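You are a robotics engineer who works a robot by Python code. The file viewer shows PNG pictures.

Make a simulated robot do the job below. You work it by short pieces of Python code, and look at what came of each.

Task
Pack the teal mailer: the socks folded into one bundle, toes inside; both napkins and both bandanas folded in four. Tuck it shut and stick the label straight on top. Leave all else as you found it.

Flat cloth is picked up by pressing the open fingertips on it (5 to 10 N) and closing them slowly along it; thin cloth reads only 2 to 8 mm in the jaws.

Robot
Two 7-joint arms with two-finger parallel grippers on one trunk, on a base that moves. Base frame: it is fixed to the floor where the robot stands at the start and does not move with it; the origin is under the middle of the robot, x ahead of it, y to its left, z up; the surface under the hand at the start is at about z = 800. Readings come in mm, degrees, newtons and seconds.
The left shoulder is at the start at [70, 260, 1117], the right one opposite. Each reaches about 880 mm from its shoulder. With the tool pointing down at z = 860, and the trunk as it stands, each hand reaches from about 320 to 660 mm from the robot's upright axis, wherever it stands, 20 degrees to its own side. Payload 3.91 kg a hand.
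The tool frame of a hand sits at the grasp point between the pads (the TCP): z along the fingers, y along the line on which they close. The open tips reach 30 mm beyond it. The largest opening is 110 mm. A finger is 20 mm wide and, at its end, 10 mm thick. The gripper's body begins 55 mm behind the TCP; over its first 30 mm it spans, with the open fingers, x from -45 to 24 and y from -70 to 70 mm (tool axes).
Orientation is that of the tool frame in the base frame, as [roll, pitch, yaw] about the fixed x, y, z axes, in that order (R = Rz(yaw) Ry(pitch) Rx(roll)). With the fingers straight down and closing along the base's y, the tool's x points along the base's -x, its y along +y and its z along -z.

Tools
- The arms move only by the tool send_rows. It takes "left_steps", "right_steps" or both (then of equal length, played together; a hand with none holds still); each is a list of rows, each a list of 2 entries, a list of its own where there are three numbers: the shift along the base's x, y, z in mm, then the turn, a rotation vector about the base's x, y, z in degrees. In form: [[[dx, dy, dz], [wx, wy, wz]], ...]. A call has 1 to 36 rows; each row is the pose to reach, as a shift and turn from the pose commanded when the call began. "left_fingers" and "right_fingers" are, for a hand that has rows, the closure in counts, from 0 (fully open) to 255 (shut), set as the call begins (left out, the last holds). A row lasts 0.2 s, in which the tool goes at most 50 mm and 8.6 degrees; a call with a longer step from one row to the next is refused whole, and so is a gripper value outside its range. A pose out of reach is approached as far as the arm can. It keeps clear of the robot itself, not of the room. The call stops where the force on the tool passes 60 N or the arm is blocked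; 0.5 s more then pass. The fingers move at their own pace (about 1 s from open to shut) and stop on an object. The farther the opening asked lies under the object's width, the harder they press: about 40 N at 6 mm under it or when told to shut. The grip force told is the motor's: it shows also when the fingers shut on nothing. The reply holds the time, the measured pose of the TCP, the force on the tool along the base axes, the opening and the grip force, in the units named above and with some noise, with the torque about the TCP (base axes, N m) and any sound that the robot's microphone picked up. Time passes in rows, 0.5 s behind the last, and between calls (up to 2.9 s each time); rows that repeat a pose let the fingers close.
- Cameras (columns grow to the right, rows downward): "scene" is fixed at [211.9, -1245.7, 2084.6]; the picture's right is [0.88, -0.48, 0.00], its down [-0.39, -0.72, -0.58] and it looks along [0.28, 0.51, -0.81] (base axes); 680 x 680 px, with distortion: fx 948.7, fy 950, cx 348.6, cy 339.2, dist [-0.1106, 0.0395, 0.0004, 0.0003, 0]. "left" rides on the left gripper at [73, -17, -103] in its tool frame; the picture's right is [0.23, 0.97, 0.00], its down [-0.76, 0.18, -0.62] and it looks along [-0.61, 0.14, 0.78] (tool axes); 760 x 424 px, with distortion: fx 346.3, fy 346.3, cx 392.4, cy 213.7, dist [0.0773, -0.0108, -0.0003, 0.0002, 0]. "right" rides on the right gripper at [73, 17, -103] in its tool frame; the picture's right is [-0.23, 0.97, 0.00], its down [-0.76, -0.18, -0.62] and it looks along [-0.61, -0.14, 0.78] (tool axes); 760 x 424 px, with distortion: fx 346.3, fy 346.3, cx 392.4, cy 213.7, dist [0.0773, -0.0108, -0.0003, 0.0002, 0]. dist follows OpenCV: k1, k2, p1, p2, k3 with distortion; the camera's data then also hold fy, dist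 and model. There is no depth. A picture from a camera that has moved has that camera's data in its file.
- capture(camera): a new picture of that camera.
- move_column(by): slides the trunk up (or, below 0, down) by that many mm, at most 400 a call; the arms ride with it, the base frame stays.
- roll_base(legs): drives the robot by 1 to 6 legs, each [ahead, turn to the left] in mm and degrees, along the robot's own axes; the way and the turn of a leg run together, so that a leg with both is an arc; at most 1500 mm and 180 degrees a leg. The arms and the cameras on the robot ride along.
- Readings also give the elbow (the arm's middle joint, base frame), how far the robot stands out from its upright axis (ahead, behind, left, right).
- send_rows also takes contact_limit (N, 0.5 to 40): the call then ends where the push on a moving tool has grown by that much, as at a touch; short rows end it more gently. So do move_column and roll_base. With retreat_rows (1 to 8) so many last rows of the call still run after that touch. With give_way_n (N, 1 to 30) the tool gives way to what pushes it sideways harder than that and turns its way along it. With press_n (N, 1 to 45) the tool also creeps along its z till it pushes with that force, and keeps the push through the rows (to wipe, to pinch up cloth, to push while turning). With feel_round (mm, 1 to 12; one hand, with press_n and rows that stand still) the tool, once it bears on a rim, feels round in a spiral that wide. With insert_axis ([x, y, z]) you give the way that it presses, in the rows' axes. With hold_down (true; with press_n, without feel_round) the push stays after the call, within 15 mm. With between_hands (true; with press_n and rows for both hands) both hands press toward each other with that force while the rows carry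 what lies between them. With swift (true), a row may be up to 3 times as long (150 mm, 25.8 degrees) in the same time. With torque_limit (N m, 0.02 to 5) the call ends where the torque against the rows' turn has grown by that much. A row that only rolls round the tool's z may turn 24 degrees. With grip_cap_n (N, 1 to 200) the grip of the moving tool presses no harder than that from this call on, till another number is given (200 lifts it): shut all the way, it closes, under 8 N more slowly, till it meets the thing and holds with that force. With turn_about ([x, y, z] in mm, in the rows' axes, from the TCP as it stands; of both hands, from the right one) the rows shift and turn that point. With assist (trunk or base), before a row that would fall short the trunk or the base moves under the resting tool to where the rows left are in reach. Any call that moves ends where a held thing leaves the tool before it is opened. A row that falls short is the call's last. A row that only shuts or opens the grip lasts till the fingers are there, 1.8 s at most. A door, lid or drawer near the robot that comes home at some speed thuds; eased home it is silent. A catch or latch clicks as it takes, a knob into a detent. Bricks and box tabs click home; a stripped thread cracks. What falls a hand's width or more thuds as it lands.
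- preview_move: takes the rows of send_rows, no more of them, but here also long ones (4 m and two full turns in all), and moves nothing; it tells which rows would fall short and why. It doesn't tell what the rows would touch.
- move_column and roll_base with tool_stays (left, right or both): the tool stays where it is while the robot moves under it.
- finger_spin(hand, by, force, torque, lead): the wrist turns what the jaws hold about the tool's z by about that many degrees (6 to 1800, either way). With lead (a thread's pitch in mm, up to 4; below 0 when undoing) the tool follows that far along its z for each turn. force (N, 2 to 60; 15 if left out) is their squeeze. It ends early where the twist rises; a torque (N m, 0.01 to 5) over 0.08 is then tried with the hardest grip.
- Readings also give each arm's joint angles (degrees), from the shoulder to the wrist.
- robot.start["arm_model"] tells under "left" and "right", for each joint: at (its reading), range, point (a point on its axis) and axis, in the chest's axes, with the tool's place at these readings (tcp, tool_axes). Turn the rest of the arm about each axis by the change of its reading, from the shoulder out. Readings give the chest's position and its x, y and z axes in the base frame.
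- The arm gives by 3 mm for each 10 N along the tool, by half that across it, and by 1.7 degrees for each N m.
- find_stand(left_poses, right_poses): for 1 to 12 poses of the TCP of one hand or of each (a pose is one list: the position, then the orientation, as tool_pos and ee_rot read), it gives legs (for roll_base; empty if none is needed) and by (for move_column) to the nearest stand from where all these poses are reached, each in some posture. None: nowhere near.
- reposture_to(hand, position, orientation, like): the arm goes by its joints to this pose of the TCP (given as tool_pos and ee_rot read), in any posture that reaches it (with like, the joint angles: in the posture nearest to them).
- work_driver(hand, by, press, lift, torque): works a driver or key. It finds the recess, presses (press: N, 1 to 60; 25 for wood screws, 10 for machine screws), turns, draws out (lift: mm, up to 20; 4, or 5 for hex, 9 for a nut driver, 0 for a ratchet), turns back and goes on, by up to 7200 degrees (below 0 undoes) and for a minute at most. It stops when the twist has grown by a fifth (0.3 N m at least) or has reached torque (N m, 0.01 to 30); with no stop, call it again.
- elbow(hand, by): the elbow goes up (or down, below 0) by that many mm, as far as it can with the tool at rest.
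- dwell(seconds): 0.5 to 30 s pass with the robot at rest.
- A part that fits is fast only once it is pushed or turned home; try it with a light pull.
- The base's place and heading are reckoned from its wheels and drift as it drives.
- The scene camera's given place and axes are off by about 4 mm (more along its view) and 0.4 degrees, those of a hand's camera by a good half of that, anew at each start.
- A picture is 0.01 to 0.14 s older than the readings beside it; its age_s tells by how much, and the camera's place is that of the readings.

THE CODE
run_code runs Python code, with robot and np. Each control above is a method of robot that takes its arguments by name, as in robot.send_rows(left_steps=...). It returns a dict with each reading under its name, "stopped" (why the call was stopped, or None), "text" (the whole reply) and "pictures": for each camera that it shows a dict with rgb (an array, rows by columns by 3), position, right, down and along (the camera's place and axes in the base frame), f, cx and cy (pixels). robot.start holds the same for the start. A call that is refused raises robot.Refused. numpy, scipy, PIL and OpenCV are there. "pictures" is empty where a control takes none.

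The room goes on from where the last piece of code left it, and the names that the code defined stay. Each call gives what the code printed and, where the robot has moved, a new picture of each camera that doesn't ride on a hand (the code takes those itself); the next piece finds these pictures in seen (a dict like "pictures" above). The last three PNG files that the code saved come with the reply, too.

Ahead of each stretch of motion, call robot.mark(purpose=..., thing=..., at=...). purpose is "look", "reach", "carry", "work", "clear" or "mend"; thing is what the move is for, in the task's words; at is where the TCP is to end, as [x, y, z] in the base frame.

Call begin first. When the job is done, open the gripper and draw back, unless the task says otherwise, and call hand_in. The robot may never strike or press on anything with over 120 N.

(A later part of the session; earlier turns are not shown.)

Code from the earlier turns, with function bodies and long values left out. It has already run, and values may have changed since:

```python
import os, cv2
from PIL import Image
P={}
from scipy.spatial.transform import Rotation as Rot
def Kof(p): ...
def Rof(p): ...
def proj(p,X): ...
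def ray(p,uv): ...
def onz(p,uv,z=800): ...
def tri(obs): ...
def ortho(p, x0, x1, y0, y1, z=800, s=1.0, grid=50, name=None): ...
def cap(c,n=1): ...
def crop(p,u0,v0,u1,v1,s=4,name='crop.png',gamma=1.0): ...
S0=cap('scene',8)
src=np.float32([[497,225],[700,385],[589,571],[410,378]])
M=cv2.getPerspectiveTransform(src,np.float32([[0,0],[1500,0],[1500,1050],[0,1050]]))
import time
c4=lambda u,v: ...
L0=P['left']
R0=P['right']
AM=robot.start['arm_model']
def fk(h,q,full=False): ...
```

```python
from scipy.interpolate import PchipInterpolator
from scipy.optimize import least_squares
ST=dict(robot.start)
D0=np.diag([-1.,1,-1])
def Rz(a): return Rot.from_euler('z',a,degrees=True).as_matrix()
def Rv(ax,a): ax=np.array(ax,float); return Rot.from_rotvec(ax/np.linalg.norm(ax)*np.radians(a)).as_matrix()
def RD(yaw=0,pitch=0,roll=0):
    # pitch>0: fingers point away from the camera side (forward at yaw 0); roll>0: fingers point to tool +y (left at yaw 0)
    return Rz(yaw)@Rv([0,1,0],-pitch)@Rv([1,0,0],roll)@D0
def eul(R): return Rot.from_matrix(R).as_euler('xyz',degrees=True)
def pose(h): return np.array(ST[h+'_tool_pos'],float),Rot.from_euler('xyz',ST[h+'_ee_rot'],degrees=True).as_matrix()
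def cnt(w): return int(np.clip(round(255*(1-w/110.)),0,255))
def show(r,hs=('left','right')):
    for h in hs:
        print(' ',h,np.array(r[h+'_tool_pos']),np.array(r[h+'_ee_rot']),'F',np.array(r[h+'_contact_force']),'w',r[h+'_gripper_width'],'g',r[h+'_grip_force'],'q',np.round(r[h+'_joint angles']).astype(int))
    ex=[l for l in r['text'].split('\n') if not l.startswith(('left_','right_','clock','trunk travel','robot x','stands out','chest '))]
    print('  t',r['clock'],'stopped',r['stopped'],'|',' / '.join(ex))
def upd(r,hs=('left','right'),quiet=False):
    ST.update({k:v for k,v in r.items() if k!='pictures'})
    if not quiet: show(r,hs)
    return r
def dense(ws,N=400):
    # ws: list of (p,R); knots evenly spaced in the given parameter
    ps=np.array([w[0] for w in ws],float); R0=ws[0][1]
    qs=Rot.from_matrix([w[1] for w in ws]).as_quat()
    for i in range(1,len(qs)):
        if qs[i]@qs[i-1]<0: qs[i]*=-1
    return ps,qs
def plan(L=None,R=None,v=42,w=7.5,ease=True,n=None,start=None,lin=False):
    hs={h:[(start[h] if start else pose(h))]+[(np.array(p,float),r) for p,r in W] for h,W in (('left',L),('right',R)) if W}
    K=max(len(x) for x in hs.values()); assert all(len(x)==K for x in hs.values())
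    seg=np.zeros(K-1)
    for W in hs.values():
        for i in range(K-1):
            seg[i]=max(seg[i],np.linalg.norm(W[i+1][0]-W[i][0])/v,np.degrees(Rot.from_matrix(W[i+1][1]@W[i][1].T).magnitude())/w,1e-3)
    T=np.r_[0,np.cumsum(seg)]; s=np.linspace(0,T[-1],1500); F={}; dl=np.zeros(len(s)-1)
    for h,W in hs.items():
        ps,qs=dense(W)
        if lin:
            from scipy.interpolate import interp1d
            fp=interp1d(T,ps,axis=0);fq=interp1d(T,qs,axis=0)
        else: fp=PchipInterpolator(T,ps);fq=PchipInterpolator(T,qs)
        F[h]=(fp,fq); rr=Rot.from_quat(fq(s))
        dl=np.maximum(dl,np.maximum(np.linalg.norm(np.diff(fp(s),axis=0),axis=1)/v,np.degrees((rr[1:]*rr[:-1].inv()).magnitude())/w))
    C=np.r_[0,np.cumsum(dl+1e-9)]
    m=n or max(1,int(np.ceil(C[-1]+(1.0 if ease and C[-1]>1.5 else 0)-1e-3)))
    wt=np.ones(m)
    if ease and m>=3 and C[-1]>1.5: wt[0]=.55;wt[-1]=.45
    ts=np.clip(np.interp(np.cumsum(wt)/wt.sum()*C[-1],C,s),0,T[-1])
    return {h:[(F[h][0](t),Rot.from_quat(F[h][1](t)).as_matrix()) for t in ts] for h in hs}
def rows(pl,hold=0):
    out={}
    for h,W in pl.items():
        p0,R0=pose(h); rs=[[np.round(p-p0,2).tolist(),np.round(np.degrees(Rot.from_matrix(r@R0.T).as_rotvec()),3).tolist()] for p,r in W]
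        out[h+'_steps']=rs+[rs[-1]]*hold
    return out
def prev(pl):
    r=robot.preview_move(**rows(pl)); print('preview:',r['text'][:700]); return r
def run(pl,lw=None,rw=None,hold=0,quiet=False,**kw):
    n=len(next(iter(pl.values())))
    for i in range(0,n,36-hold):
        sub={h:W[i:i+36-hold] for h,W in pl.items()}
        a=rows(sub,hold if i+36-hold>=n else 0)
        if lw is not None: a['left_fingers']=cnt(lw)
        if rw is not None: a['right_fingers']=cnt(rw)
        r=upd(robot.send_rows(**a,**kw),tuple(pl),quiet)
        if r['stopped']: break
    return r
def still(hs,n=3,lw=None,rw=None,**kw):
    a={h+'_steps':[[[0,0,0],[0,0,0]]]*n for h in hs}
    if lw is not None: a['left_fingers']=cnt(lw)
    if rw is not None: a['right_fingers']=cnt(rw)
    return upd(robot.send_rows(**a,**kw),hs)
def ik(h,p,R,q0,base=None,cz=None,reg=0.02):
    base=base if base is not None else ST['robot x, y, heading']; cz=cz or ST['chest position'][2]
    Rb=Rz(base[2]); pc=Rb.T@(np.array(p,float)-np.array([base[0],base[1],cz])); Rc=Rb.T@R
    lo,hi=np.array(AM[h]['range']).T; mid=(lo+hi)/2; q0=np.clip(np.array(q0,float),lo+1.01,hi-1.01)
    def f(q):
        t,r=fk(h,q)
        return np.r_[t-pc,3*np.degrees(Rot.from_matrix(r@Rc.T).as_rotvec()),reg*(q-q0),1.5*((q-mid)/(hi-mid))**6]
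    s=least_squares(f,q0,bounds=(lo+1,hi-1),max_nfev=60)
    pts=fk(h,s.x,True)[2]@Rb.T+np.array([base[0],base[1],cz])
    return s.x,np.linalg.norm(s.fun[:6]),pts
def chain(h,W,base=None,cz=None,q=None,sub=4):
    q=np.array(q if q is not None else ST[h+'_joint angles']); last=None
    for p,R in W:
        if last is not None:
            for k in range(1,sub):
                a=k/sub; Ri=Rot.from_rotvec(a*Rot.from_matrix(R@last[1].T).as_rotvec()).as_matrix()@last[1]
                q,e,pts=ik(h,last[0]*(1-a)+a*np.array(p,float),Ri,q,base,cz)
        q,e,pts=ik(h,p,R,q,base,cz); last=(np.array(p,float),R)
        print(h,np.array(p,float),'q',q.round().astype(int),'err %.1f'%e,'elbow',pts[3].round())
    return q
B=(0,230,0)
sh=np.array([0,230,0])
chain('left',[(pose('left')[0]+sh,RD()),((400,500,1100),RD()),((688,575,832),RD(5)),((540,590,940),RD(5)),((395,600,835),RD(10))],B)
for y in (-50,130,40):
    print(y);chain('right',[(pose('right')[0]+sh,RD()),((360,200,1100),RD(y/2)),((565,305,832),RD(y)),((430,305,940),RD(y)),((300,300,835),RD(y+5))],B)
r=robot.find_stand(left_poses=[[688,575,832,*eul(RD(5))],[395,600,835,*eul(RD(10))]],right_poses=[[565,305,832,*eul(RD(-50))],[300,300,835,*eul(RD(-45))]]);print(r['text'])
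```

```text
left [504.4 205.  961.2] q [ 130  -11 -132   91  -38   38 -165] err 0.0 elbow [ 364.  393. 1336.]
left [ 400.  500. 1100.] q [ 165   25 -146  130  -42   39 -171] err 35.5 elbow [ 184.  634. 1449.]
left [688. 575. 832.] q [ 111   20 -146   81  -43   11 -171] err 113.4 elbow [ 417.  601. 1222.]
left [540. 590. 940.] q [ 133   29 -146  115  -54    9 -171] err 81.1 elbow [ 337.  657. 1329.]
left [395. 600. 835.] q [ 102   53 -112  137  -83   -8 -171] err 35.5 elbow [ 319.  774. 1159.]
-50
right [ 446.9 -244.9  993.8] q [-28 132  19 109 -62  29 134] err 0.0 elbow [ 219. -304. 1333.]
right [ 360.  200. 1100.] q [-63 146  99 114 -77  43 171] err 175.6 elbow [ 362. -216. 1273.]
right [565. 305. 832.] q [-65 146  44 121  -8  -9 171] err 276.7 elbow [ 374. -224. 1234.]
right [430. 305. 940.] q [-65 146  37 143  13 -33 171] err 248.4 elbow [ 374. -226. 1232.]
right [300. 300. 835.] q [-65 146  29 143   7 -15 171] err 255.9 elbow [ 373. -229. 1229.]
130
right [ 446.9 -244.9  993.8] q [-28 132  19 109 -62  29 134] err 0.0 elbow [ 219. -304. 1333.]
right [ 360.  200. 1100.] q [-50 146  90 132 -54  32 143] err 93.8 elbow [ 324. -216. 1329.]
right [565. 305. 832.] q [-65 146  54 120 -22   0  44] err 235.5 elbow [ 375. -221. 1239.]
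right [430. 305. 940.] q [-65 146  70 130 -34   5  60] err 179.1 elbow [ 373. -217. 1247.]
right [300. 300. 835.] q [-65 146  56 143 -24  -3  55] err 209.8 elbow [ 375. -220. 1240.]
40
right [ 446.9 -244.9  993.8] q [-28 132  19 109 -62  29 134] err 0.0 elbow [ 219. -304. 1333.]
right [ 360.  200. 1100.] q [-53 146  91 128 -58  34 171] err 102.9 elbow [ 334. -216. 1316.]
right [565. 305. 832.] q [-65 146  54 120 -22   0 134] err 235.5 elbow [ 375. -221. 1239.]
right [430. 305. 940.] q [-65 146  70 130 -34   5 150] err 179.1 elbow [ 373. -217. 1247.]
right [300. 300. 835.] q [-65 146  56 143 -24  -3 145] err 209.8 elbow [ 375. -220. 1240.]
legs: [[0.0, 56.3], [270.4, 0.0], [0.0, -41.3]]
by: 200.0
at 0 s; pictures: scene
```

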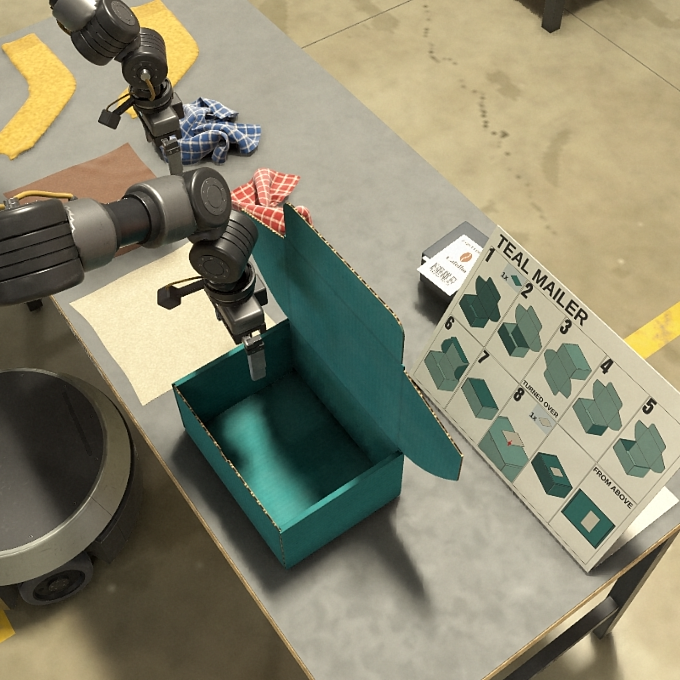

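```python
Z={h:fk(h,[0]*7,True) for h in ('left','right')}
def rodb(a,t):
    Kx=np.array([[0,-a[2],a[1]],[a[2],0,-a[0]],[-a[1],a[0],0]])
    return np.eye(3)+np.sin(t)[:,None,None]*Kx+(1-np.cos(t))[:,None,None]*(Kx@Kx)
def fkb(h,Q):
    tcp0,Rt0,P0,A0=Z[h]; n=len(Q); R=np.tile(np.eye(3),(n,1,1)); t=np.zeros((n,3)); pts=np.zeros((n,7,3)); ax=np.zeros((n,7,3))
    for i in range(7):
        pts[:,i]=R@P0[i]+t; ax[:,i]=R@A0[i]
        R=R@rodb(A0[i],np.radians(Q[:,i])); t=pts[:,i]-R@P0[i]
    return R@tcp0+t,R@Rt0,pts,ax
LIM=np.array(AM['left']['range'])
def ikb(h,Pc,Rc,Q,it=40,mg=3,null=0.15):
    Q=Q.copy(); lo=LIM[:,0]+mg;hi=LIM[:,1]-mg; mid=(lo+hi)/2
    for k in range(it):
        t,R,pts,ax=fkb(h,Q)
        e=np.c_[Pc-t,200*Rot.from_matrix(Rc@R.transpose(0,2,1)).as_rotvec()]
        J=np.concatenate([np.cross(ax,t[:,None]-pts),200*ax],2).transpose(0,2,1)
        nrm=np.linalg.norm(e,axis=1,keepdims=True); es=e*np.minimum(1,120/np.maximum(nrm,1e-9))
        g=np.einsum('nij,ni->nj',J,es); free=~(((Q<=lo+1e-6)&(g<0))|((Q>=hi-1e-6)&(g>0)))
        J=J*free[:,None,:]
        Ji=J.transpose(0,2,1)@np.linalg.inv(J@J.transpose(0,2,1)+(100 if k<it-5 else 10)*np.eye(6))
        dq=np.einsum('nij,nj->ni',Ji,es)
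        if null and k<it-6:
            z=-null*((Q-mid)/(hi-mid))**5*free; dq+=z-np.einsum('nij,nj->ni',Ji@J,z)
        Q=np.clip(Q+np.degrees(np.clip(dq,-.4,.4)),lo,hi)
    t,R,pts,ax=fkb(h,Q)
    e=np.linalg.norm(np.c_[Pc-t,200*Rot.from_matrix(Rc@R.transpose(0,2,1)).as_rotvec()],axis=1)
    return Q,e,pts
rng=np.random.default_rng(0)
def margin(Q): return np.minimum(Q-LIM[:,0],LIM[:,1]-Q).min(-1)
SEEDS=np.array([[40,20,0,80,0,-80,0],[60,50,-60,90,-40,-40,-60],[100,40,-110,90,-60,10,-120],[130,0,-135,90,-30,40,-160],[20,60,-30,100,-50,-50,-60],[70,10,-50,70,-30,-70,60],[-20,100,10,110,-60,0,100]],float)
def gik(h,p,R,base=None,cz=None,ns=30,top=3,pr=True):
    base=base if base is not None else ST['robot x, y, heading']; cz=cz or ST['chest position'][2]
    o=np.array([base[0],base[1],cz]); Rb=Rz(base[2]); pc=Rb.T@(np.array(p,float)-o); Rc=Rb.T@R
    Q=np.r_[SEEDS,rng.uniform(LIM[:,0],LIM[:,1],(ns,7))]
    Q,e,pts=ikb(h,pc[None],Rc[None],Q,60); ok=np.where(e<1)[0]; ok=ok[np.argsort(-margin(Q[ok]))]; out=[]
    for i in ok:
        if all(np.abs(Q[i]-Q[j]).max()>30 for j in out): out.append(i)
    if pr:
        if not out: print(h,p,'none, best',e.min().round(1))
        for i in out[:top]: print(h,np.round(p),'q',Q[i].round().astype(int),'m %.0f'%margin(Q[i]),'elbow',(Rb@pts[i,3]+o).round())
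    return [Q[i] for i in out]
xs=np.arange(700,200,-50); ys=np.arange(600,-301,-75)
for cz in (1117,1217,1317,1400):
    XX,YY=np.meshgrid(xs,ys,indexing='ij'); Pc=np.c_[XX.ravel(),YY.ravel(),np.full(XX.size,832-cz)]
    best=np.full(len(Pc),-1.); 
    for s in SEEDS[:6]:
        Q,e,pts=ikb('left',Pc,RD()[None],np.tile(s,(len(Pc),1)),50)
        best=np.where(e<1,np.maximum(best,margin(Q)),best)
    print('cz',cz,'y=',ys)
    for x,row in zip(xs,best.reshape(XX.shape)): print(x,' '.join('%3d'%v if v>=0 else '  .' for v in row))
```

```text
cz 1117 y= [ 600  525  450  375  300  225  150   75    0  -75 -150 -225 -300]
700   .  13  19  12   3   3   9  11   3   .   .   .   .
650  19   8   .   .   .   .   .   .   3   .   .   .   .
600   3   .   .   .   .   .   .   .   .   .   .   .   .
550   .   .   .   .   .   .   .   .   3   .   .   .   .
500   .   .   .   .   .   .   .   3   3   3   .   .   .
450   .   .   .   .   .   .   .   3   7   7   .   .   .
400   .   .   .   .   .   .   6  12  15   7   .   .   .
350   .   .   .   .   .   3   6  13  16   6   .   .   .
300  17   .   .   .   .   .   .   4  12   3   .   .   .
250  20   .   .   .   .   .   .   .   7   .   .   .   .
cz 1217 y= [ 600  525  450  375  300  225  150   75    0  -75 -150 -225 -300]
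700   .   .  20  23  25  22  18  10   .   .   .   .   .
650   .  22  21   8   7   7   8  12   6   .   .   .   .
600  24   9   4   .   .   .   .   4   5   .   .   .   .
550   8   .   .   .   .   .   .   .   .   .   .   .   .
500   .   .   .   .   .   .   .   .   3   .   .   .   .
450   .   .   .   .   .   .   .   3   3   3   .   .   .
400   .   .   .   .   .   .   3   6   9   6   .   .   .
350   .   .   .   .   .   .   9  16  15   5   .   .   .
300  15   .   .   .   .   3   7  14  12   3   .   .   .
250  31   .   .   .   .   .   .   7   7   .   .   .   .
cz 1317 y= [ 600  525  450  375  300  225  150   75    0  -75 -150 -225 -300]
700   .   .   .   .   .   .   .   .   .   .   .   .   .
650   .   .  29  31  30  27  21  12   .   .   .   .   .
600   .  28  28  21  17  17  18  15   8   .   .   .   .
550  28  24  14  12  11  11  12  13   8   3   .   .   .
500  22  13  10   8   7   7   8  10  10   3   .   .   .
450  14   9   7   5   5   5   5   7   9   6   .   .   .
400  10   7   5   4   3   3   4   4   6   9   .   .   .
350   8   5   3   3   3   3   3   3   6   7   3   .   .
300  25   4   3   3   4   4   4  12  14   6   5   .   .
250  37   3   3   5   7   7  14  14  11   5   7   .   .
cz 1400 y= [ 600  525  450  375  300  225  150   75    0  -75 -150 -225 -300]
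700   .   .   .   .   .   .   .   .   .   .   .   .   .
650   .   .   .   .   .   .   .   .   .   .   .   .   .
600   .   .  29  34  34  29  22  14   .   .   .   .   .
550   .  37  37  33  30  27  23  18  10   .   .   .   .
500  37  30  30  25  23  23  20  17  13   4   .   .   .
450  31  28  23  20  20  20  20  17  13   7   .   .   .
400  30  23  20  19  19  19  19  20  15   9   .   .   .
350  24  20  19  18  19  19  18  19  19  11   3   .   .
300  21  19  18  18  20  20  19  19  19  14   5   .   .
250  25  18  15  16  21  22  21  19  18  17   7   .   .
at 0 s; pictures: none, as the robot has not moved
```

```python
TH=7.3; U=np.array([np.cos(np.radians(TH)),np.sin(np.radians(TH)),0]); V=np.array([-U[1],U[0],0])
crop(S0,0,270,120,400,s=8,name='leg.png',gamma=.6)
def score(bases,items,seeds=SEEDS[[0,1,5]]):
    # bases: (n,4) x,y,heading,cz ; items: list of (hand,[(p,R) alternatives])
    bases=np.array(bases,float); Rb=Rot.from_euler('z',bases[:,2:3],degrees=True).as_matrix(); o=bases[:,[0,1,3]]; out=[];arg=[]
    for h,alts in items:
        ms=[]
        for grp in alts:
            m=np.full(len(bases),99.)
            for p,R in grp:
                Pc=np.einsum('nji,nj->ni',Rb,np.array(p,float)-o); Rc=Rb.transpose(0,2,1)@R; b=np.full(len(bases),-1.)
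                for s in seeds[:2]:
                    Q,e,_=ikb(h,Pc,Rc,np.tile(s,(len(bases),1)),30); b=np.where(e<1,np.maximum(b,margin(Q)),b)
                m=np.minimum(m,b)
            ms.append(m)
        out.append(np.max(ms,0));arg.append(np.argmax(ms,0))
    return np.array(out).T,np.array(arg).T
leg=np.array([199,570.])
bs=[(x,y,hd,cz) for x in (30,70,110) for y in (160,200,240,280) for hd in (0,10,20,30) for cz in (1330,1365,1400) if np.hypot(x-leg[0],y-leg[1])>335 and x*U[0]+y*U[1]<145]
items=[('left',[[((688,580,832),RD(5,pt)),((397,600,836),RD(8,pt)),((540,590,950),RD(6,pt))] for pt in (0,15,25)]),
       ('right',[[((560,305,832),RD(y,pt)),((300,302,836),RD(y+5,pt)),((430,305,950),RD(y,pt))] for y,pt in ((-50,0),(-50,-15),(40,0),(40,20),(40,30))]),
       ('right',[[((400,430,832),RD(y,pt))] for y,pt in ((90,0),(90,20),(90,35))]),
       ('left',[[((295,297,836),RD(-48,0))]])]
t=time.time();m,a=score(bs,items);print(time.time()-t)
for i in np.argsort(-m[:,[0,1,3]].min(1))[:14]: print(bs[i],m[i],a[i])
print()
for i in np.argsort(-m.min(1))[:8]: print(bs[i],m[i],a[i])
```

```text
1.700610876083374
(30, 280, 10, 1400) [22.7 26.3 30.5 18.4] [2 4 2 0]
(30, 240, 0, 1400) [20.2 21.4 15.3 18.2] [2 4 2 0]
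(70, 240, 0, 1400) [18.  24.6 17.5 18.6] [2 4 2 0]
(30, 280, 0, 1400) [23.5 22.7 21.5 18. ] [2 4 2 0]
(110, 240, 10, 1400) [18.5 24.6 26.9 18. ] [2 4 2 0]
(30, 240, 10, 1400) [22.4 30.2 24.8 18. ] [2 4 2 0]
(70, 240, 10, 1400) [19.7 28.  26.  17.9] [2 4 2 0]
(110, 240, 20, 1400) [18.4 21.2 34.  17.5] [2 1 2 0]
(70, 200, 10, 1400) [17.1 28.2 20.1 18.3] [2 4 2 0]
(110, 200, 20, 1400) [16.7 22.5 28.6 17.9] [1 4 2 0]
(70, 160, 10, 1400) [16.7 23.8 13.6 19. ] [1 4 2 0]
(110, 240, 0, 1400) [16.5 27.9 19.2 19. ] [2 4 2 0]
(30, 200, 0, 1400) [18.2 16.2  8.4 18.7] [2 4 2 0]
(110, 160, 20, 1400) [16.  22.4 22.8 18.6] [1 4 2 0]

(30, 280, 10, 1400) [22.7 26.3 30.5 18.4] [2 4 2 0]
(30, 280, 0, 1400) [23.5 22.7 21.5 18. ] [2 4 2 0]
(110, 240, 10, 1400) [18.5 24.6 26.9 18. ] [2 4 2 0]
(30, 240, 10, 1400) [22.4 30.2 24.8 18. ] [2 4 2 0]
(70, 240, 10, 1400) [19.7 28.  26.  17.9] [2 4 2 0]
(70, 240, 0, 1400) [18.  24.6 17.5 18.6] [2 4 2 0]
(110, 240, 20, 1400) [18.4 21.2 34.  17.5] [2 1 2 0]
(70, 200, 10, 1400) [17.1 28.2 20.1 18.3] [2 4 2 0]
at 0 s; pictures: leg.png
```

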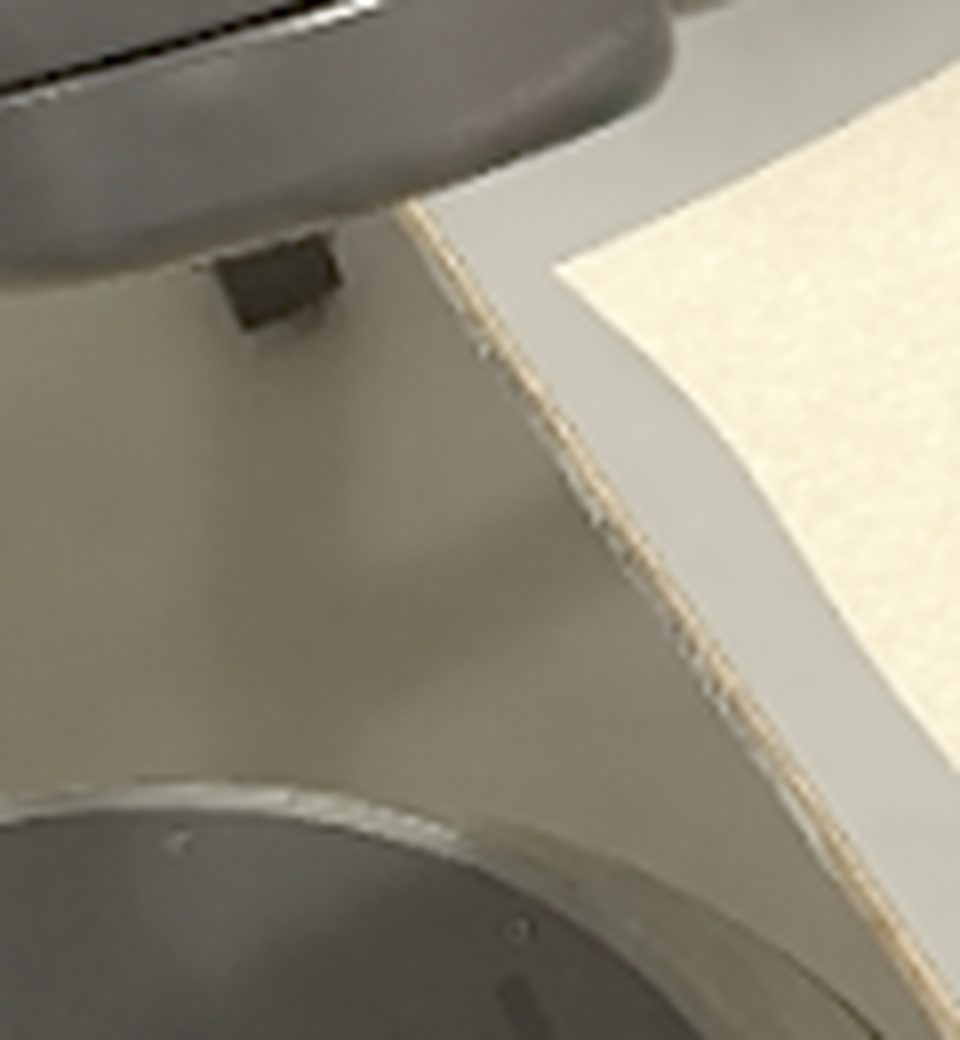

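```python
robot.mark(purpose='reach',thing='socks',at=[688,580,832])
upd(robot.move_column(by=275)); print(ST['chest position'])
upd(robot.roll_base(legs=[[0,67],[233,0],[0,-55]])); print(ST['robot x, y, heading'],ST['chest position'],ST['stands out'])
S1=cap('scene',4)
ortho(S1,200,850,-450,750,s=1.4,name='o.png');
```

```text
left [ 504.7  -25.8 1235.2] [ 179.9   -0.1 -180. ] F [0.2 0.2 0.1] w 109.9 g 0.0 q [ 132  -13 -135   91  -33   39 -162]
  right [ 447.5 -475.5 1268.3] [180.   0. 180.] F [0.1 0.5 0.4] w 109.9 g 0.1 q [-27 135  14 110 -56  30 136]
  t 4.0 stopped None | 
[0.4, -0.6, 1391.7]
  left [ 592.5  291.5 1236.1] [-180.    -0.1 -168.4] F [0.1 0.2 0.3] w 109.9 g 0.1 q [ 132  -13 -135   91  -33   39 -162]
  right [ 627.  -160.6 1268.9] [-179.9    0.  -168.3] F [-0.3 -0.1  0.1] w 109.9 g 0.0 q [-27 135  14 110 -56  30 136]
  t 11.3 stopped None | 
[94.0, 210.7, 11.7] [93.5, 214.6, 1391.8] [560.0, 280.0, 330.0, 600.0]
at 11 s; pictures: scene, o.png
```

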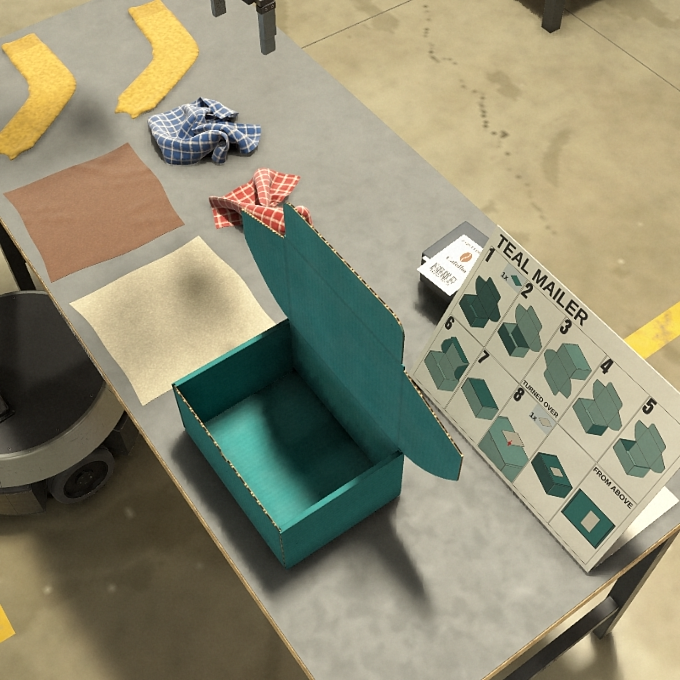

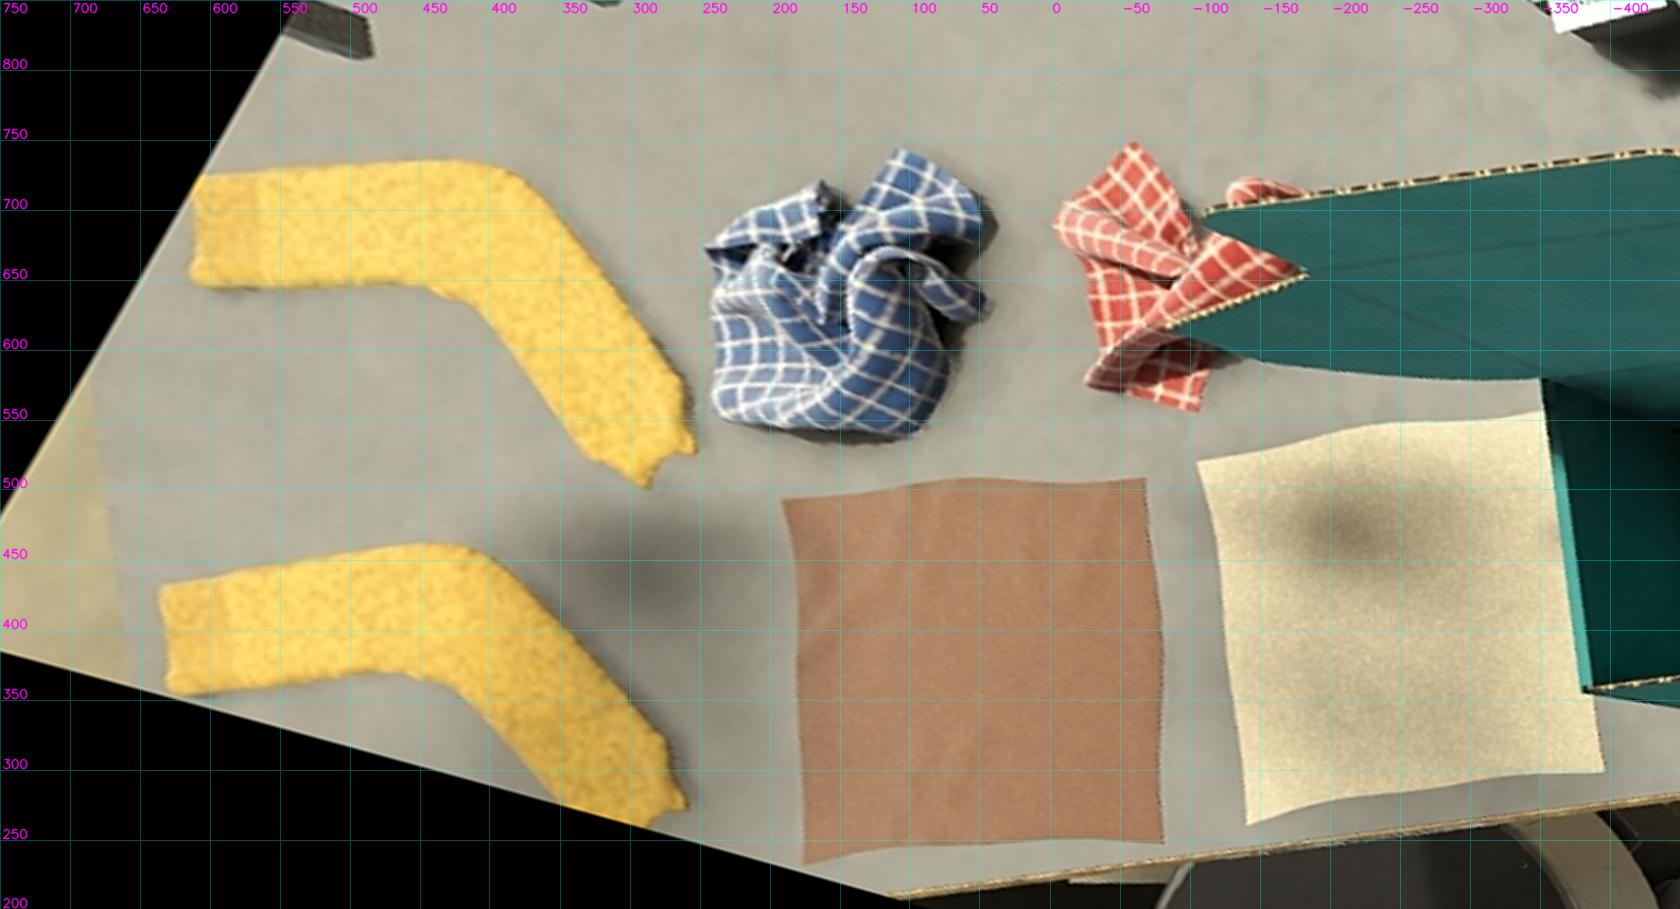

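```python
L1=cap('left',2);R1=cap('right',2)
a=ortho(L1,500,1050,-100,750,s=1.3);b=ortho(R1,500,1050,-600,250,s=1.3)
Image.fromarray(np.vstack([a,b])).save('ol.png')
def chain(h,W,q=None,base=None,cz=None,sub=5,pr=True):
    base=base if base is not None else ST['robot x, y, heading']; cz=cz or ST['chest position'][2]
    o=np.array([base[0],base[1],cz]); Rb=Rz(base[2]); last=None; out=[]
    q=np.array(q if q is not None else ST[h+'_joint angles'],float)[None]
    for p,R in W:
        p=np.array(p,float); em=0;mm=99
        for a in (np.arange(1,sub+1)/sub if last else [1]):
            pi,Ri=(p,R) if not last else (last[0]*(1-a)+a*p,Rot.from_rotvec(a*Rot.from_matrix(R@last[1].T).as_rotvec()).as_matrix()@last[1])
            q,e,pts=ikb(h,(Rb.T@(pi-o))[None],(Rb.T@Ri)[None],q,20); em=max(em,e[0]);mm=min(mm,margin(q)[0])
        last=(p,R); out.append(q[0])
        if pr: print(h,p.round(),'q',q[0].round().astype(int),'err %.1f m %.0f'%(em,mm),'elbow',(Rb@pts[0,3]+o).round())
    return out
for pt in (0,10,20):
    print('pitch',pt);chain('left',[((560,570,1000),RD(3,pt)),((686,578,834),RD(3,pt)),((540,590,950),RD(5,pt)),((397,600,838),RD(8,pt))],q=SEEDS[0])
for y,pt in ((-53,0),(-53,-15),(127,0),(37,0),(37,15)):
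    print(y,pt);chain('right',[((520,260,1000),RD(y,pt)),((555,302,834),RD(y,pt)),((430,305,950),RD(y,pt)),((298,305,838),RD(y+5,pt))],q=SEEDS[0] if y<100 else [40,20,0,80,0,-80,100])
```

```text
pitch 0
left [ 560.  570. 1000.] q [  22    8  -12  100   18 -112  -22] err 51.6 m 3 elbow [ 266.  559. 1055.]
left [686. 578. 834.] q [ 53  -2  -1  11   0 -64  -6] err 42.8 m 3 elbow [ 426.  534. 1189.]
left [540. 590. 950.] q [  16   -3   12   97   -1 -112    1] err 68.3 m 3 elbow [ 243.  492. 1037.]
left [397. 600. 838.] q [ -5   2   6 103  13 -99 -22] err 0.0 m 3 elbow [ 107.  493. 1012.]
pitch 10
left [ 560.  570. 1000.] q [  17    2   -5  105    3 -112  -16] err 36.5 m 3 elbow [ 242.  519. 1038.]
left [686. 578. 834.] q [ 37  -2   1  42   2 -69 -11] err 0.0 m 9 elbow [ 360.  519. 1110.]
left [540. 590. 950.] q [  14    0    3  102    4 -106  -14] err 0.0 m 9 elbow [ 226.  507. 1031.]
left [397. 600. 838.] q [ -8  -5  11 107  20 -89 -36] err 0.0 m 12 elbow [  93.  451. 1014.]
pitch 20
left [ 560.  570. 1000.] q [  14   -3    4  110    0 -104  -13] err 0.0 m 11 elbow [ 233.  485. 1033.]
left [686. 578. 834.] q [ 30   0   0  53  -6 -63  -3] err 0.0 m 18 elbow [ 322.  522. 1080.]
left [540. 590. 950.] q [ 10  -7  17 107 -20 -96  -5] err 0.0 m 16 elbow [ 213.  460. 1027.]
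left [397. 600. 838.] q [ -9 -13  30 109 -26 -77 -10] err 0.0 m 10 elbow [  90.  406. 1020.]
-53 0
right [ 520.  260. 1000.] q [  25    7  -38  113    8 -112   81] err 166.4 m 3 elbow [ 401.  -17. 1061.]
right [555. 302. 834.] q [ 18 -12 -32  70   9 -91  90] err 36.5 m 3 elbow [ 331.   88. 1050.]
right [430. 305. 950.] q [  26   14  -61  108   11 -112   93] err 200.5 m 3 elbow [ 402.  -55. 1062.]
right [298. 305. 838.] q [  4   0 -74  97  25 -99 109] err 41.3 m 3 elbow [ 242.    5. 1015.]
-53 -15
right [ 520.  260. 1000.] q [   5  -20  -11  109   -9 -112   87] err 41.0 m 3 elbow [ 251.  115. 1043.]
right [555. 302. 834.] q [ 16 -19 -12  69  14 -91  68] err 125.4 m 3 elbow [ 312.  123. 1058.]
right [430. 305. 950.] q [   5  -11  -38  106   23 -112   82] err 15.2 m 3 elbow [ 249.   73. 1028.]
right [298. 305. 838.] q [-11  -6 -51 100  33 -93  76] err 0.0 m 3 elbow [ 152.   25. 1021.]
127 0
right [ 520.  260. 1000.] q [  2 -20 -24 108  81 -79 169] err 130.7 m 3 elbow [ 225.  116. 1042.]
right [555. 302. 834.] q [ 18 -20 -17  69  81 -87 169] err 115.3 m 3 elbow [ 324.  134. 1067.]
right [430. 305. 950.] q [-11 -20 -34 111  81 -75 169] err 124.6 m 3 elbow [ 148.  105. 1043.]
right [298. 305. 838.] q [-23 -20 -38 105  81 -69 169] err 115.6 m 3 elbow [  72.   91. 1061.]
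37 0
right [ 520.  260. 1000.] q [  36    8  -45  114    7 -112  -10] err 232.7 m 3 elbow [ 454.  -11. 1097.]
right [555. 302. 834.] q [ 18 -12 -32  70   9 -91   0] err 149.5 m 3 elbow [ 331.   89. 1050.]
right [430. 305. 950.] q [  26   14  -61  108   11 -112    3] err 202.5 m 3 elbow [ 403.  -56. 1063.]
right [298. 305. 838.] q [  2   0 -68  98  10 -98  28] err 40.0 m 3 elbow [ 231.    2. 1014.]
37 15
right [ 520.  260. 1000.] q [  10   -4  -34  115   -1 -111    9] err 0.0 m 4 elbow [ 297.   34. 1027.]
right [555. 302. 834.] q [ 12  -6 -36  80   3 -79   8] err 0.0 m 10 elbow [ 303.   46. 1030.]
right [430. 305. 950.] q [  12    2  -60  113   11 -104   25] err 0.0 m 11 elbow [ 302.   -1. 1023.]
right [298. 305. 838.] q [ 12   8 -87 103   6 -87  51] err 0.0 m 14 elbow [ 297.  -37. 1021.]
at 11 s; pictures: ol.png
```

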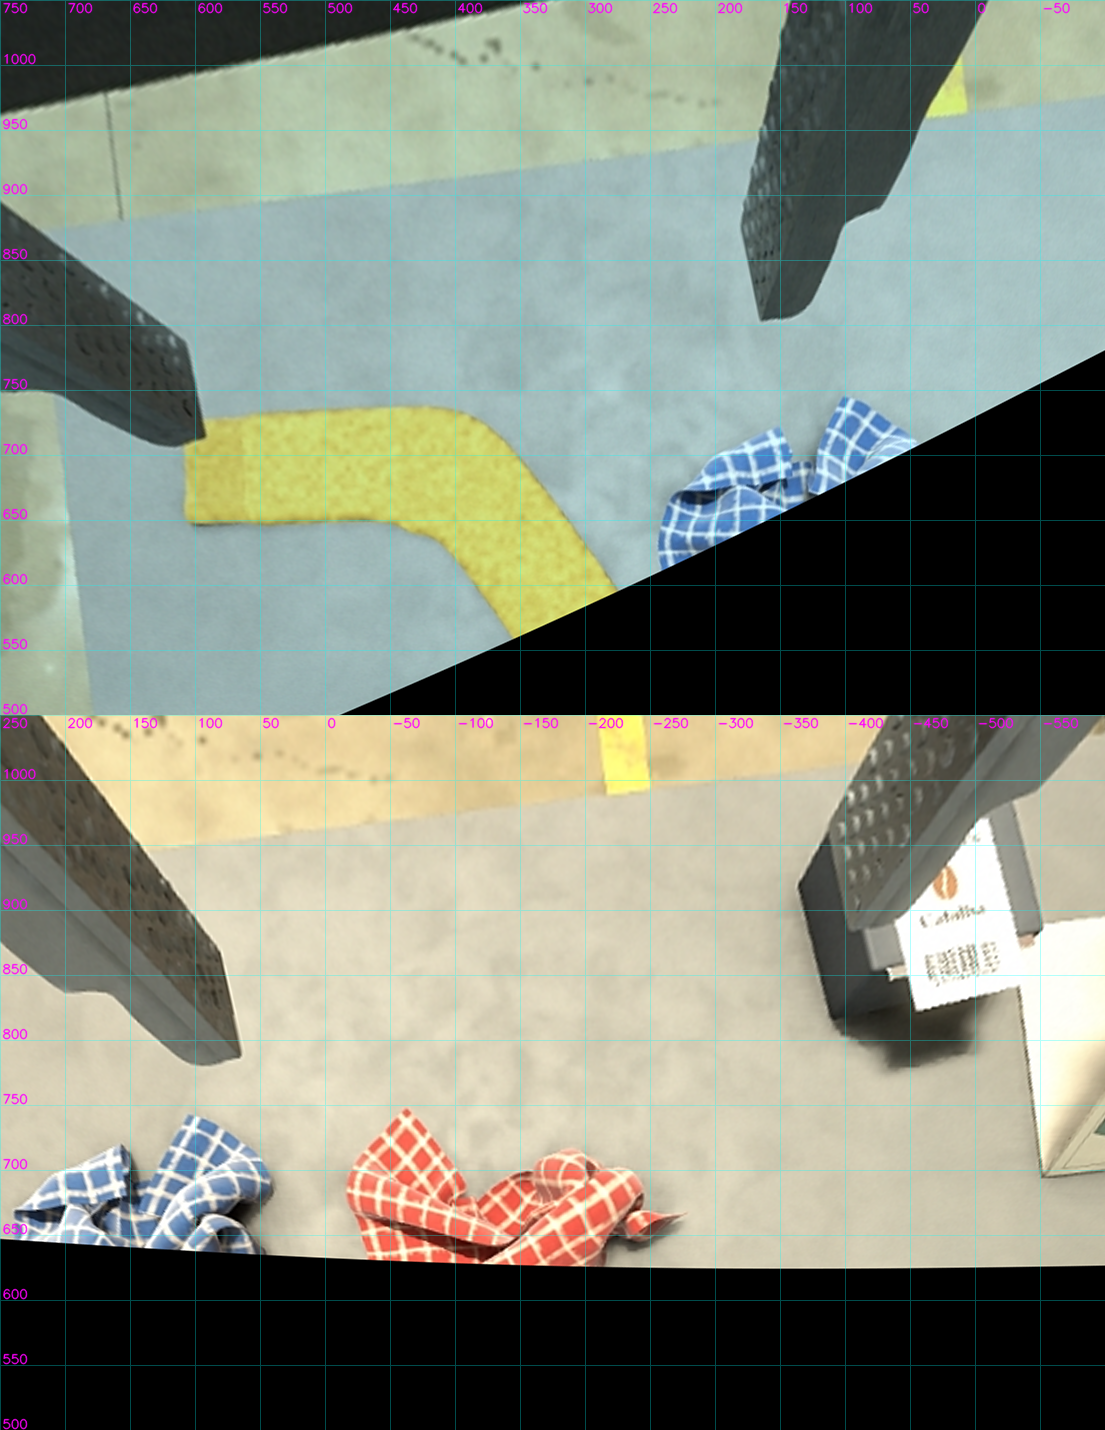

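```python
def ikb(h,Pc,Rc,Q,it=40,mg=2,null=0.12):
    Q=Q.copy(); lo=LIM[:,0]+mg;hi=LIM[:,1]-mg
    for k in range(it):
        t,R,pts,ax=fkb(h,Q)
        e=np.c_[Pc-t,200*Rot.from_matrix(Rc@R.transpose(0,2,1)).as_rotvec()]
        J=np.concatenate([np.cross(ax,t[:,None]-pts),200*ax],2).transpose(0,2,1)
        nrm=np.linalg.norm(e,axis=1,keepdims=True); es=e*np.minimum(1,80/np.maximum(nrm,1e-9))
        z=null*(np.exp(-(Q-LIM[:,0])/15)-np.exp(-(LIM[:,1]-Q)/15))*(k<it-4)*3
        free=np.ones(Q.shape,bool)
        for rep in range(2):
            Jf=J*free[:,None,:]; Ji=Jf.transpose(0,2,1)@np.linalg.inv(Jf@Jf.transpose(0,2,1)+(60 if k<it-5 else 10)*np.eye(6))
            zz=z*free; zn=zz-np.einsum('nij,nj->ni',Ji@Jf,zz)
            dq=np.einsum('nij,nj->ni',Ji,es)+zn
            free&=~(((Q<=lo+1e-6)&(dq<0))|((Q>=hi-1e-6)&(dq>0)))
        dq*=np.minimum(1,.35/np.maximum(np.abs(dq).max(1,keepdims=True),1e-9))
        Q=np.clip(Q+np.degrees(dq),lo,hi)
    t,R,pts,ax=fkb(h,Q)
    e=np.linalg.norm(np.c_[Pc-t,200*Rot.from_matrix(Rc@R.transpose(0,2,1)).as_rotvec()],axis=1)
    return Q,e,pts
def world(h,Q):
    b=ST['robot x, y, heading']; o=np.array(ST['chest position']); Rb=Rz(b[2]); t,R,pts,ax=fkb(h,np.array(Q,float).reshape(-1,7))
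    return t@Rb.T+o,Rb@R,pts@Rb.T+o
qL=chain('left',[((600,575,950),RD(3,20)),((686,578,834),RD(3,20)),((540,590,950),RD(5,20)),((397,600,838),RD(8,20)),((298,305,838),RD(-48,15))],q=[30,30,-30,90,20,-80,-20])
qR=chain('right',[((495,257,950),RD(37,20)),((555,302,834),RD(37,20)),((430,305,950),RD(40,20)),((298,305,838),RD(42,20)),((400,430,838),RD(90,20))],q=[30,30,-50,90,20,-80,-20])
for h,q in (('left',qL[0]),('right',qR[0])):
    q0=np.array(ST[h+'_joint angles']); Q=q0+np.linspace(0,1,9)[:,None]*(q-q0); t,R,pts=world(h,Q)
    print(h);print(np.c_[t,pts[:,3],R[:,:,2]*10].round())
```

```text
left [600. 575. 950.] q [ 17  -2  -2  96  20 -93 -26] err 0.0 m 21 elbow [ 250.  496. 1040.]
left [686. 578. 834.] q [ 31   3  -5  52 -15 -62   9] err 0.0 m 19 elbow [ 322.  541. 1083.]
left [540. 590. 950.] q [ 10  -7  16 107 -18 -96  -5] err 0.0 m 16 elbow [ 212.  461. 1027.]
left [397. 600. 838.] q [ -9 -13  31 109 -25 -77 -12] err 0.0 m 9 elbow [  91.  403. 1020.]
left [298. 305. 838.] q [-12  15 -43 115 -32 -80  19] err 0.0 m 17 elbow [  39.  542. 1024.]
right [495. 257. 950.] q [ 11   8 -54 114  28 -98   3] err 0.0 m 17 elbow [ 311.  -36. 1025.]
right [555. 302. 834.] q [ 12  -2 -39  83  -4 -74  18] err 0.0 m 21 elbow [ 307.   22. 1027.]
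right [430. 305. 950.] q [ 10   5 -60 115   5 -99  28] err 0.0 m 16 elbow [ 299.  -17. 1022.]
right [298. 305. 838.] q [ 19   9 -97 104   4 -84  64] err 0.0 m 19 elbow [ 341.  -35. 1034.]
right [400. 430. 838.] q [ 20  -9 -56  73 -47 -65  27] err 0.0 m 14 elbow [ 336.   82. 1050.]
left
[[ 592.  292. 1237.  411.  440. 1617.    0.    0.  -10.]
 [ 555.  136. 1208.  454.  452. 1546.   -0.   -4.   -9.]
 [ 528.   18. 1266.  480.  463. 1468.    0.   -8.   -6.]
 [ 555.  -19. 1368.  489.  473. 1386.    2.  -10.   -1.]
 [ 640.   38. 1440.  478.  482. 1303.    5.   -8.    2.]
 [ 740.  171. 1421.  449.  490. 1222.    9.   -5.    1.]
 [ 790.  335. 1300.  400.  495. 1148.   10.   -1.   -2.]
 [ 744.  481. 1120.  333.  499. 1085.    8.    1.   -6.]
 [ 600.  579.  950.  250.  500. 1040.    3.    0.   -9.]]
right
[[ 627. -160. 1269.  414. -252. 1623.   -0.    0.  -10.]
 [ 651. -204. 1211.  377. -328. 1554.    3.    1.  -10.]
 [ 666. -225. 1146.  343. -376. 1464.    5.    2.   -8.]
 [ 672. -218. 1078.  315. -391. 1362.    7.    2.   -7.]
 [ 667. -180. 1011.  298. -371. 1258.    7.    1.   -7.]
 [ 649. -108.  953.  292. -320. 1164.    7.    0.   -7.]
 [ 617.   -3.  916.  295. -240. 1089.    6.    0.   -8.]
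 [ 567.  127.  911.  303. -141. 1041.    5.    1.   -9.]
 [ 494.  261.  950.  311.  -32. 1025.    3.    2.   -9.]]
at 11 s; pictures: none, as the robot has not moved
```

```python
robot.mark(purpose='reach',thing='far sock, cuff',at=[686,578,834])
try:
    upd(robot.reposture_to(hand='left',position=[600,575,950],orientation=eul(RD(3,20)).tolist(),like=[18,5,-10,97,20,-92,-20]),('left',))
    robot.mark(purpose='reach',thing='far sock, toe',at=[555,302,834])
    upd(robot.reposture_to(hand='right',position=[490,255,960],orientation=eul(RD(37,22)).tolist(),like=[12,10,-55,114,28,-97,3]),('right',))
except robot.Refused as e: print('refused',e)
print(ST['chest position'],ST['left_elbow'],ST['right_elbow'])
L2=cap('left',2);R2=cap('right',2)
Image.fromarray(np.vstack([L2['rgb'],R2['rgb']])).save('h.png')
a=ortho(L2,480,800,200,700,s=2);b=ortho(R2,480,800,0,500,s=2)
Image.fromarray(np.vstack([a,b])).save('ol.png')
```

```text
left [599.6 575.  950. ] [-179.9   20.2 -176.9] F [0.  0.4 0.2] w 109.9 g 0.0 q [ 17  -2  -1  96  16 -93 -24]
  t 16.4 stopped None | 
  right [490.3 255.9 959.6] [ 179.9   22.  -143. ] F [ 0.3 -0.1  0.1] w 109.9 g 0.1 q [ 11   9 -55 117  26 -98   6]
  t 21.0 stopped None | 
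[93.0, 214.3, 1391.7] [248.0, 497.0, 1039.0] [310.0, -43.0, 1025.0]
at 21 s; pictures: scene, h.png, ol.png
```

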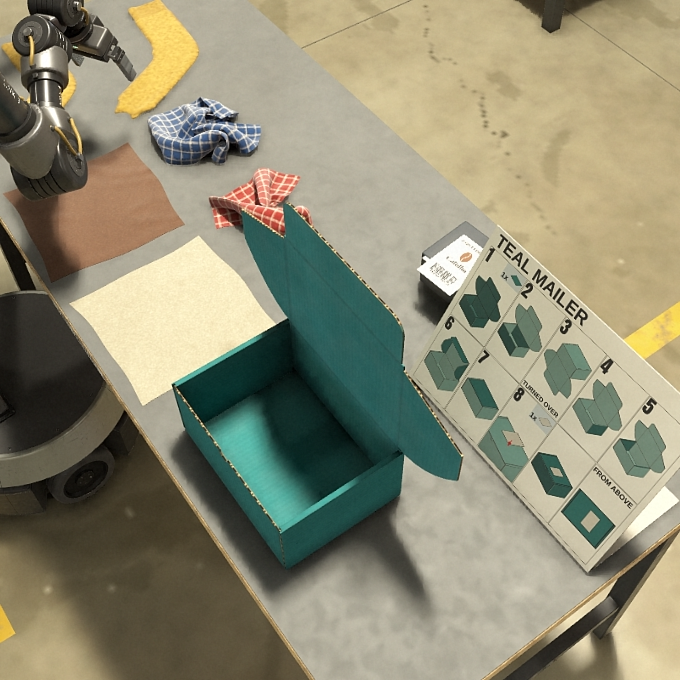

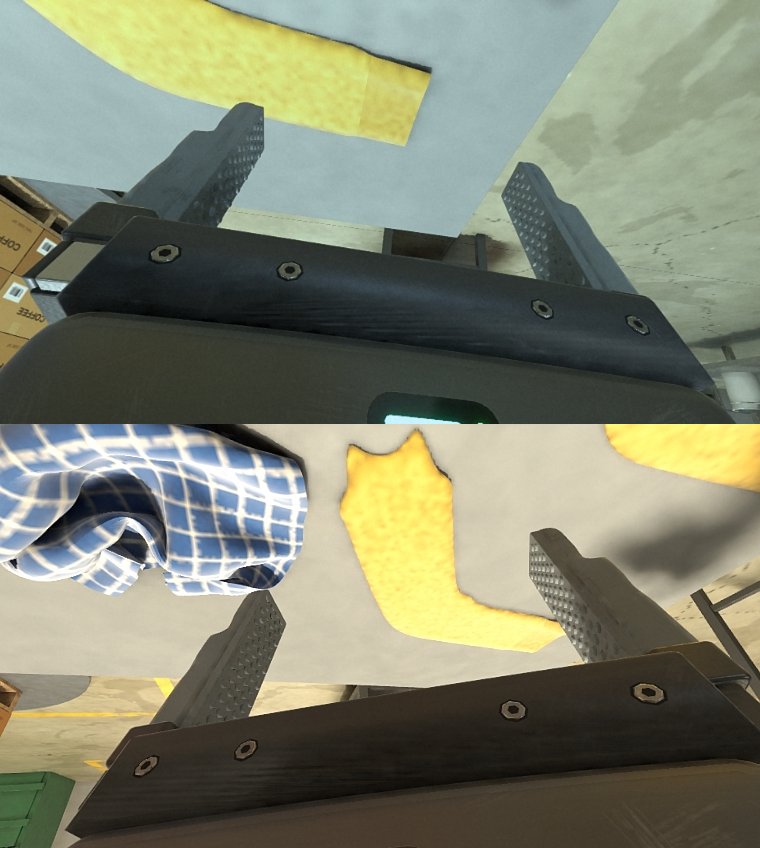

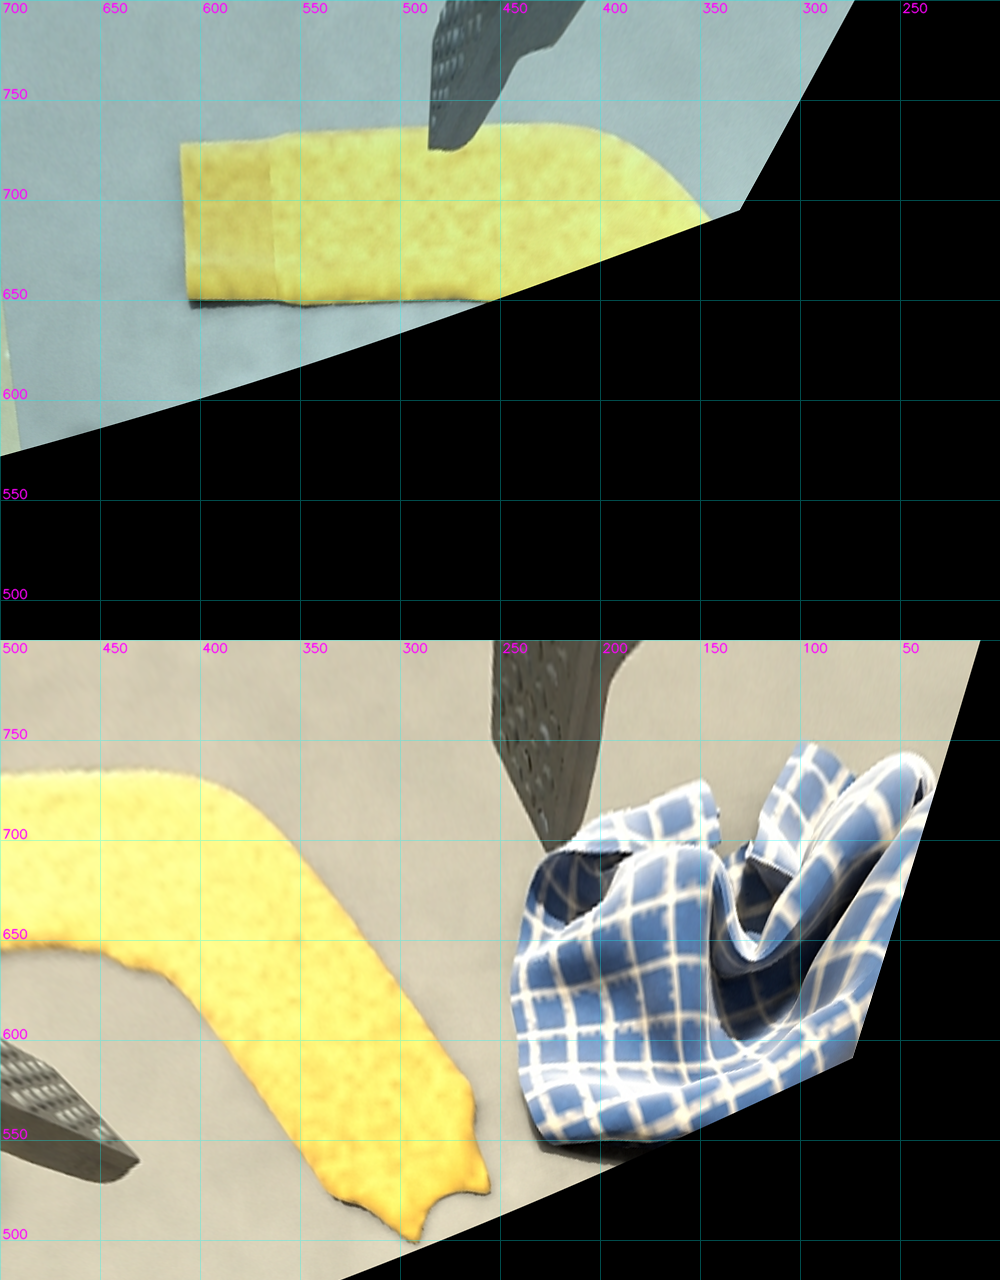

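```python
def T(x,y,z,R):
    # pose whose lowest fingertip edge is at height z, with the middle of the tips over (x,y)
    p=np.array([x,y,z],float)-30*R[:,2]; p[2]+=10*abs(R[2,0]); return (p,R)
def tip(h):
    p,R=pose(h); t=p+30*R[:,2]; t[2]-=10*abs(R[2,0]); return t
RL=RD(2,20);RR=RD(37,18)
robot.mark(purpose='reach',thing='far sock, cuff and toe',at=T(689,574,803,RL)[0].tolist())
pl=plan(L=[T(680,574,840,RL),T(689,574,810,RL)],R=[T(547,299,840,RR),T(553,304,810,RR)],v=35)
run(pl,lw=46,rw=46)
r=still(('left','right'),3,press_n=7,insert_axis=[0,0,-1])
print(tip('left'),tip('right'))
def hands(name='h.png',n=1,s=1.5):
    global HL,HR
    HL=cap('left',n);HR=cap('right',n)
    im=np.vstack([HL['rgb'][::-1,::-1],HR['rgb'][::-1,::-1]])
    Image.fromarray(cv2.resize(im,None,fx=s,fy=s,interpolation=cv2.INTER_CUBIC)).save(name)
hands()
```

```text
left [679.3 573.2 842.2] [ 179.9   19.9 -177.7] F [-0.1  0.6  0.2] w 46.5 g 0.2 q [ 29  -6   7  57  10 -66 -24]
  right [545.4 297.8 841.7] [-179.9   18.1 -142.8] F [0.5 0.2 0. ] w 46.2 g 0.1 q [  8  -7 -36  85  20 -77  -9]
  t 22.7 stopped None | left joints allow a turn about the tool's z of: [310.0, -50.0] / right joints allow a turn about the tool's z of: [0.0, -330.0]
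  left [678.8 573.6 834.1] [ 179.9   20.  -177.8] F [0.1 0.5 1.8] w 46.5 g 0.2 q [ 29  -6   7  56  10 -64 -24]
  right [545.7 297.8 833.8] [-179.9   18.2 -142.8] F [0.1 0.2 1.2] w 46.2 g 0.0 q [  8  -7 -35  84  19 -75  -9]
  t 23.8 stopped None | left joints allow a turn about the tool's z of: [310.0, -60.0] / right joints allow a turn about the tool's z of: [0.0, -330.0]
[689.1 574.  802.5] [553.2 303.4 802.2]
at 24 s; pictures: scene, h.png
```

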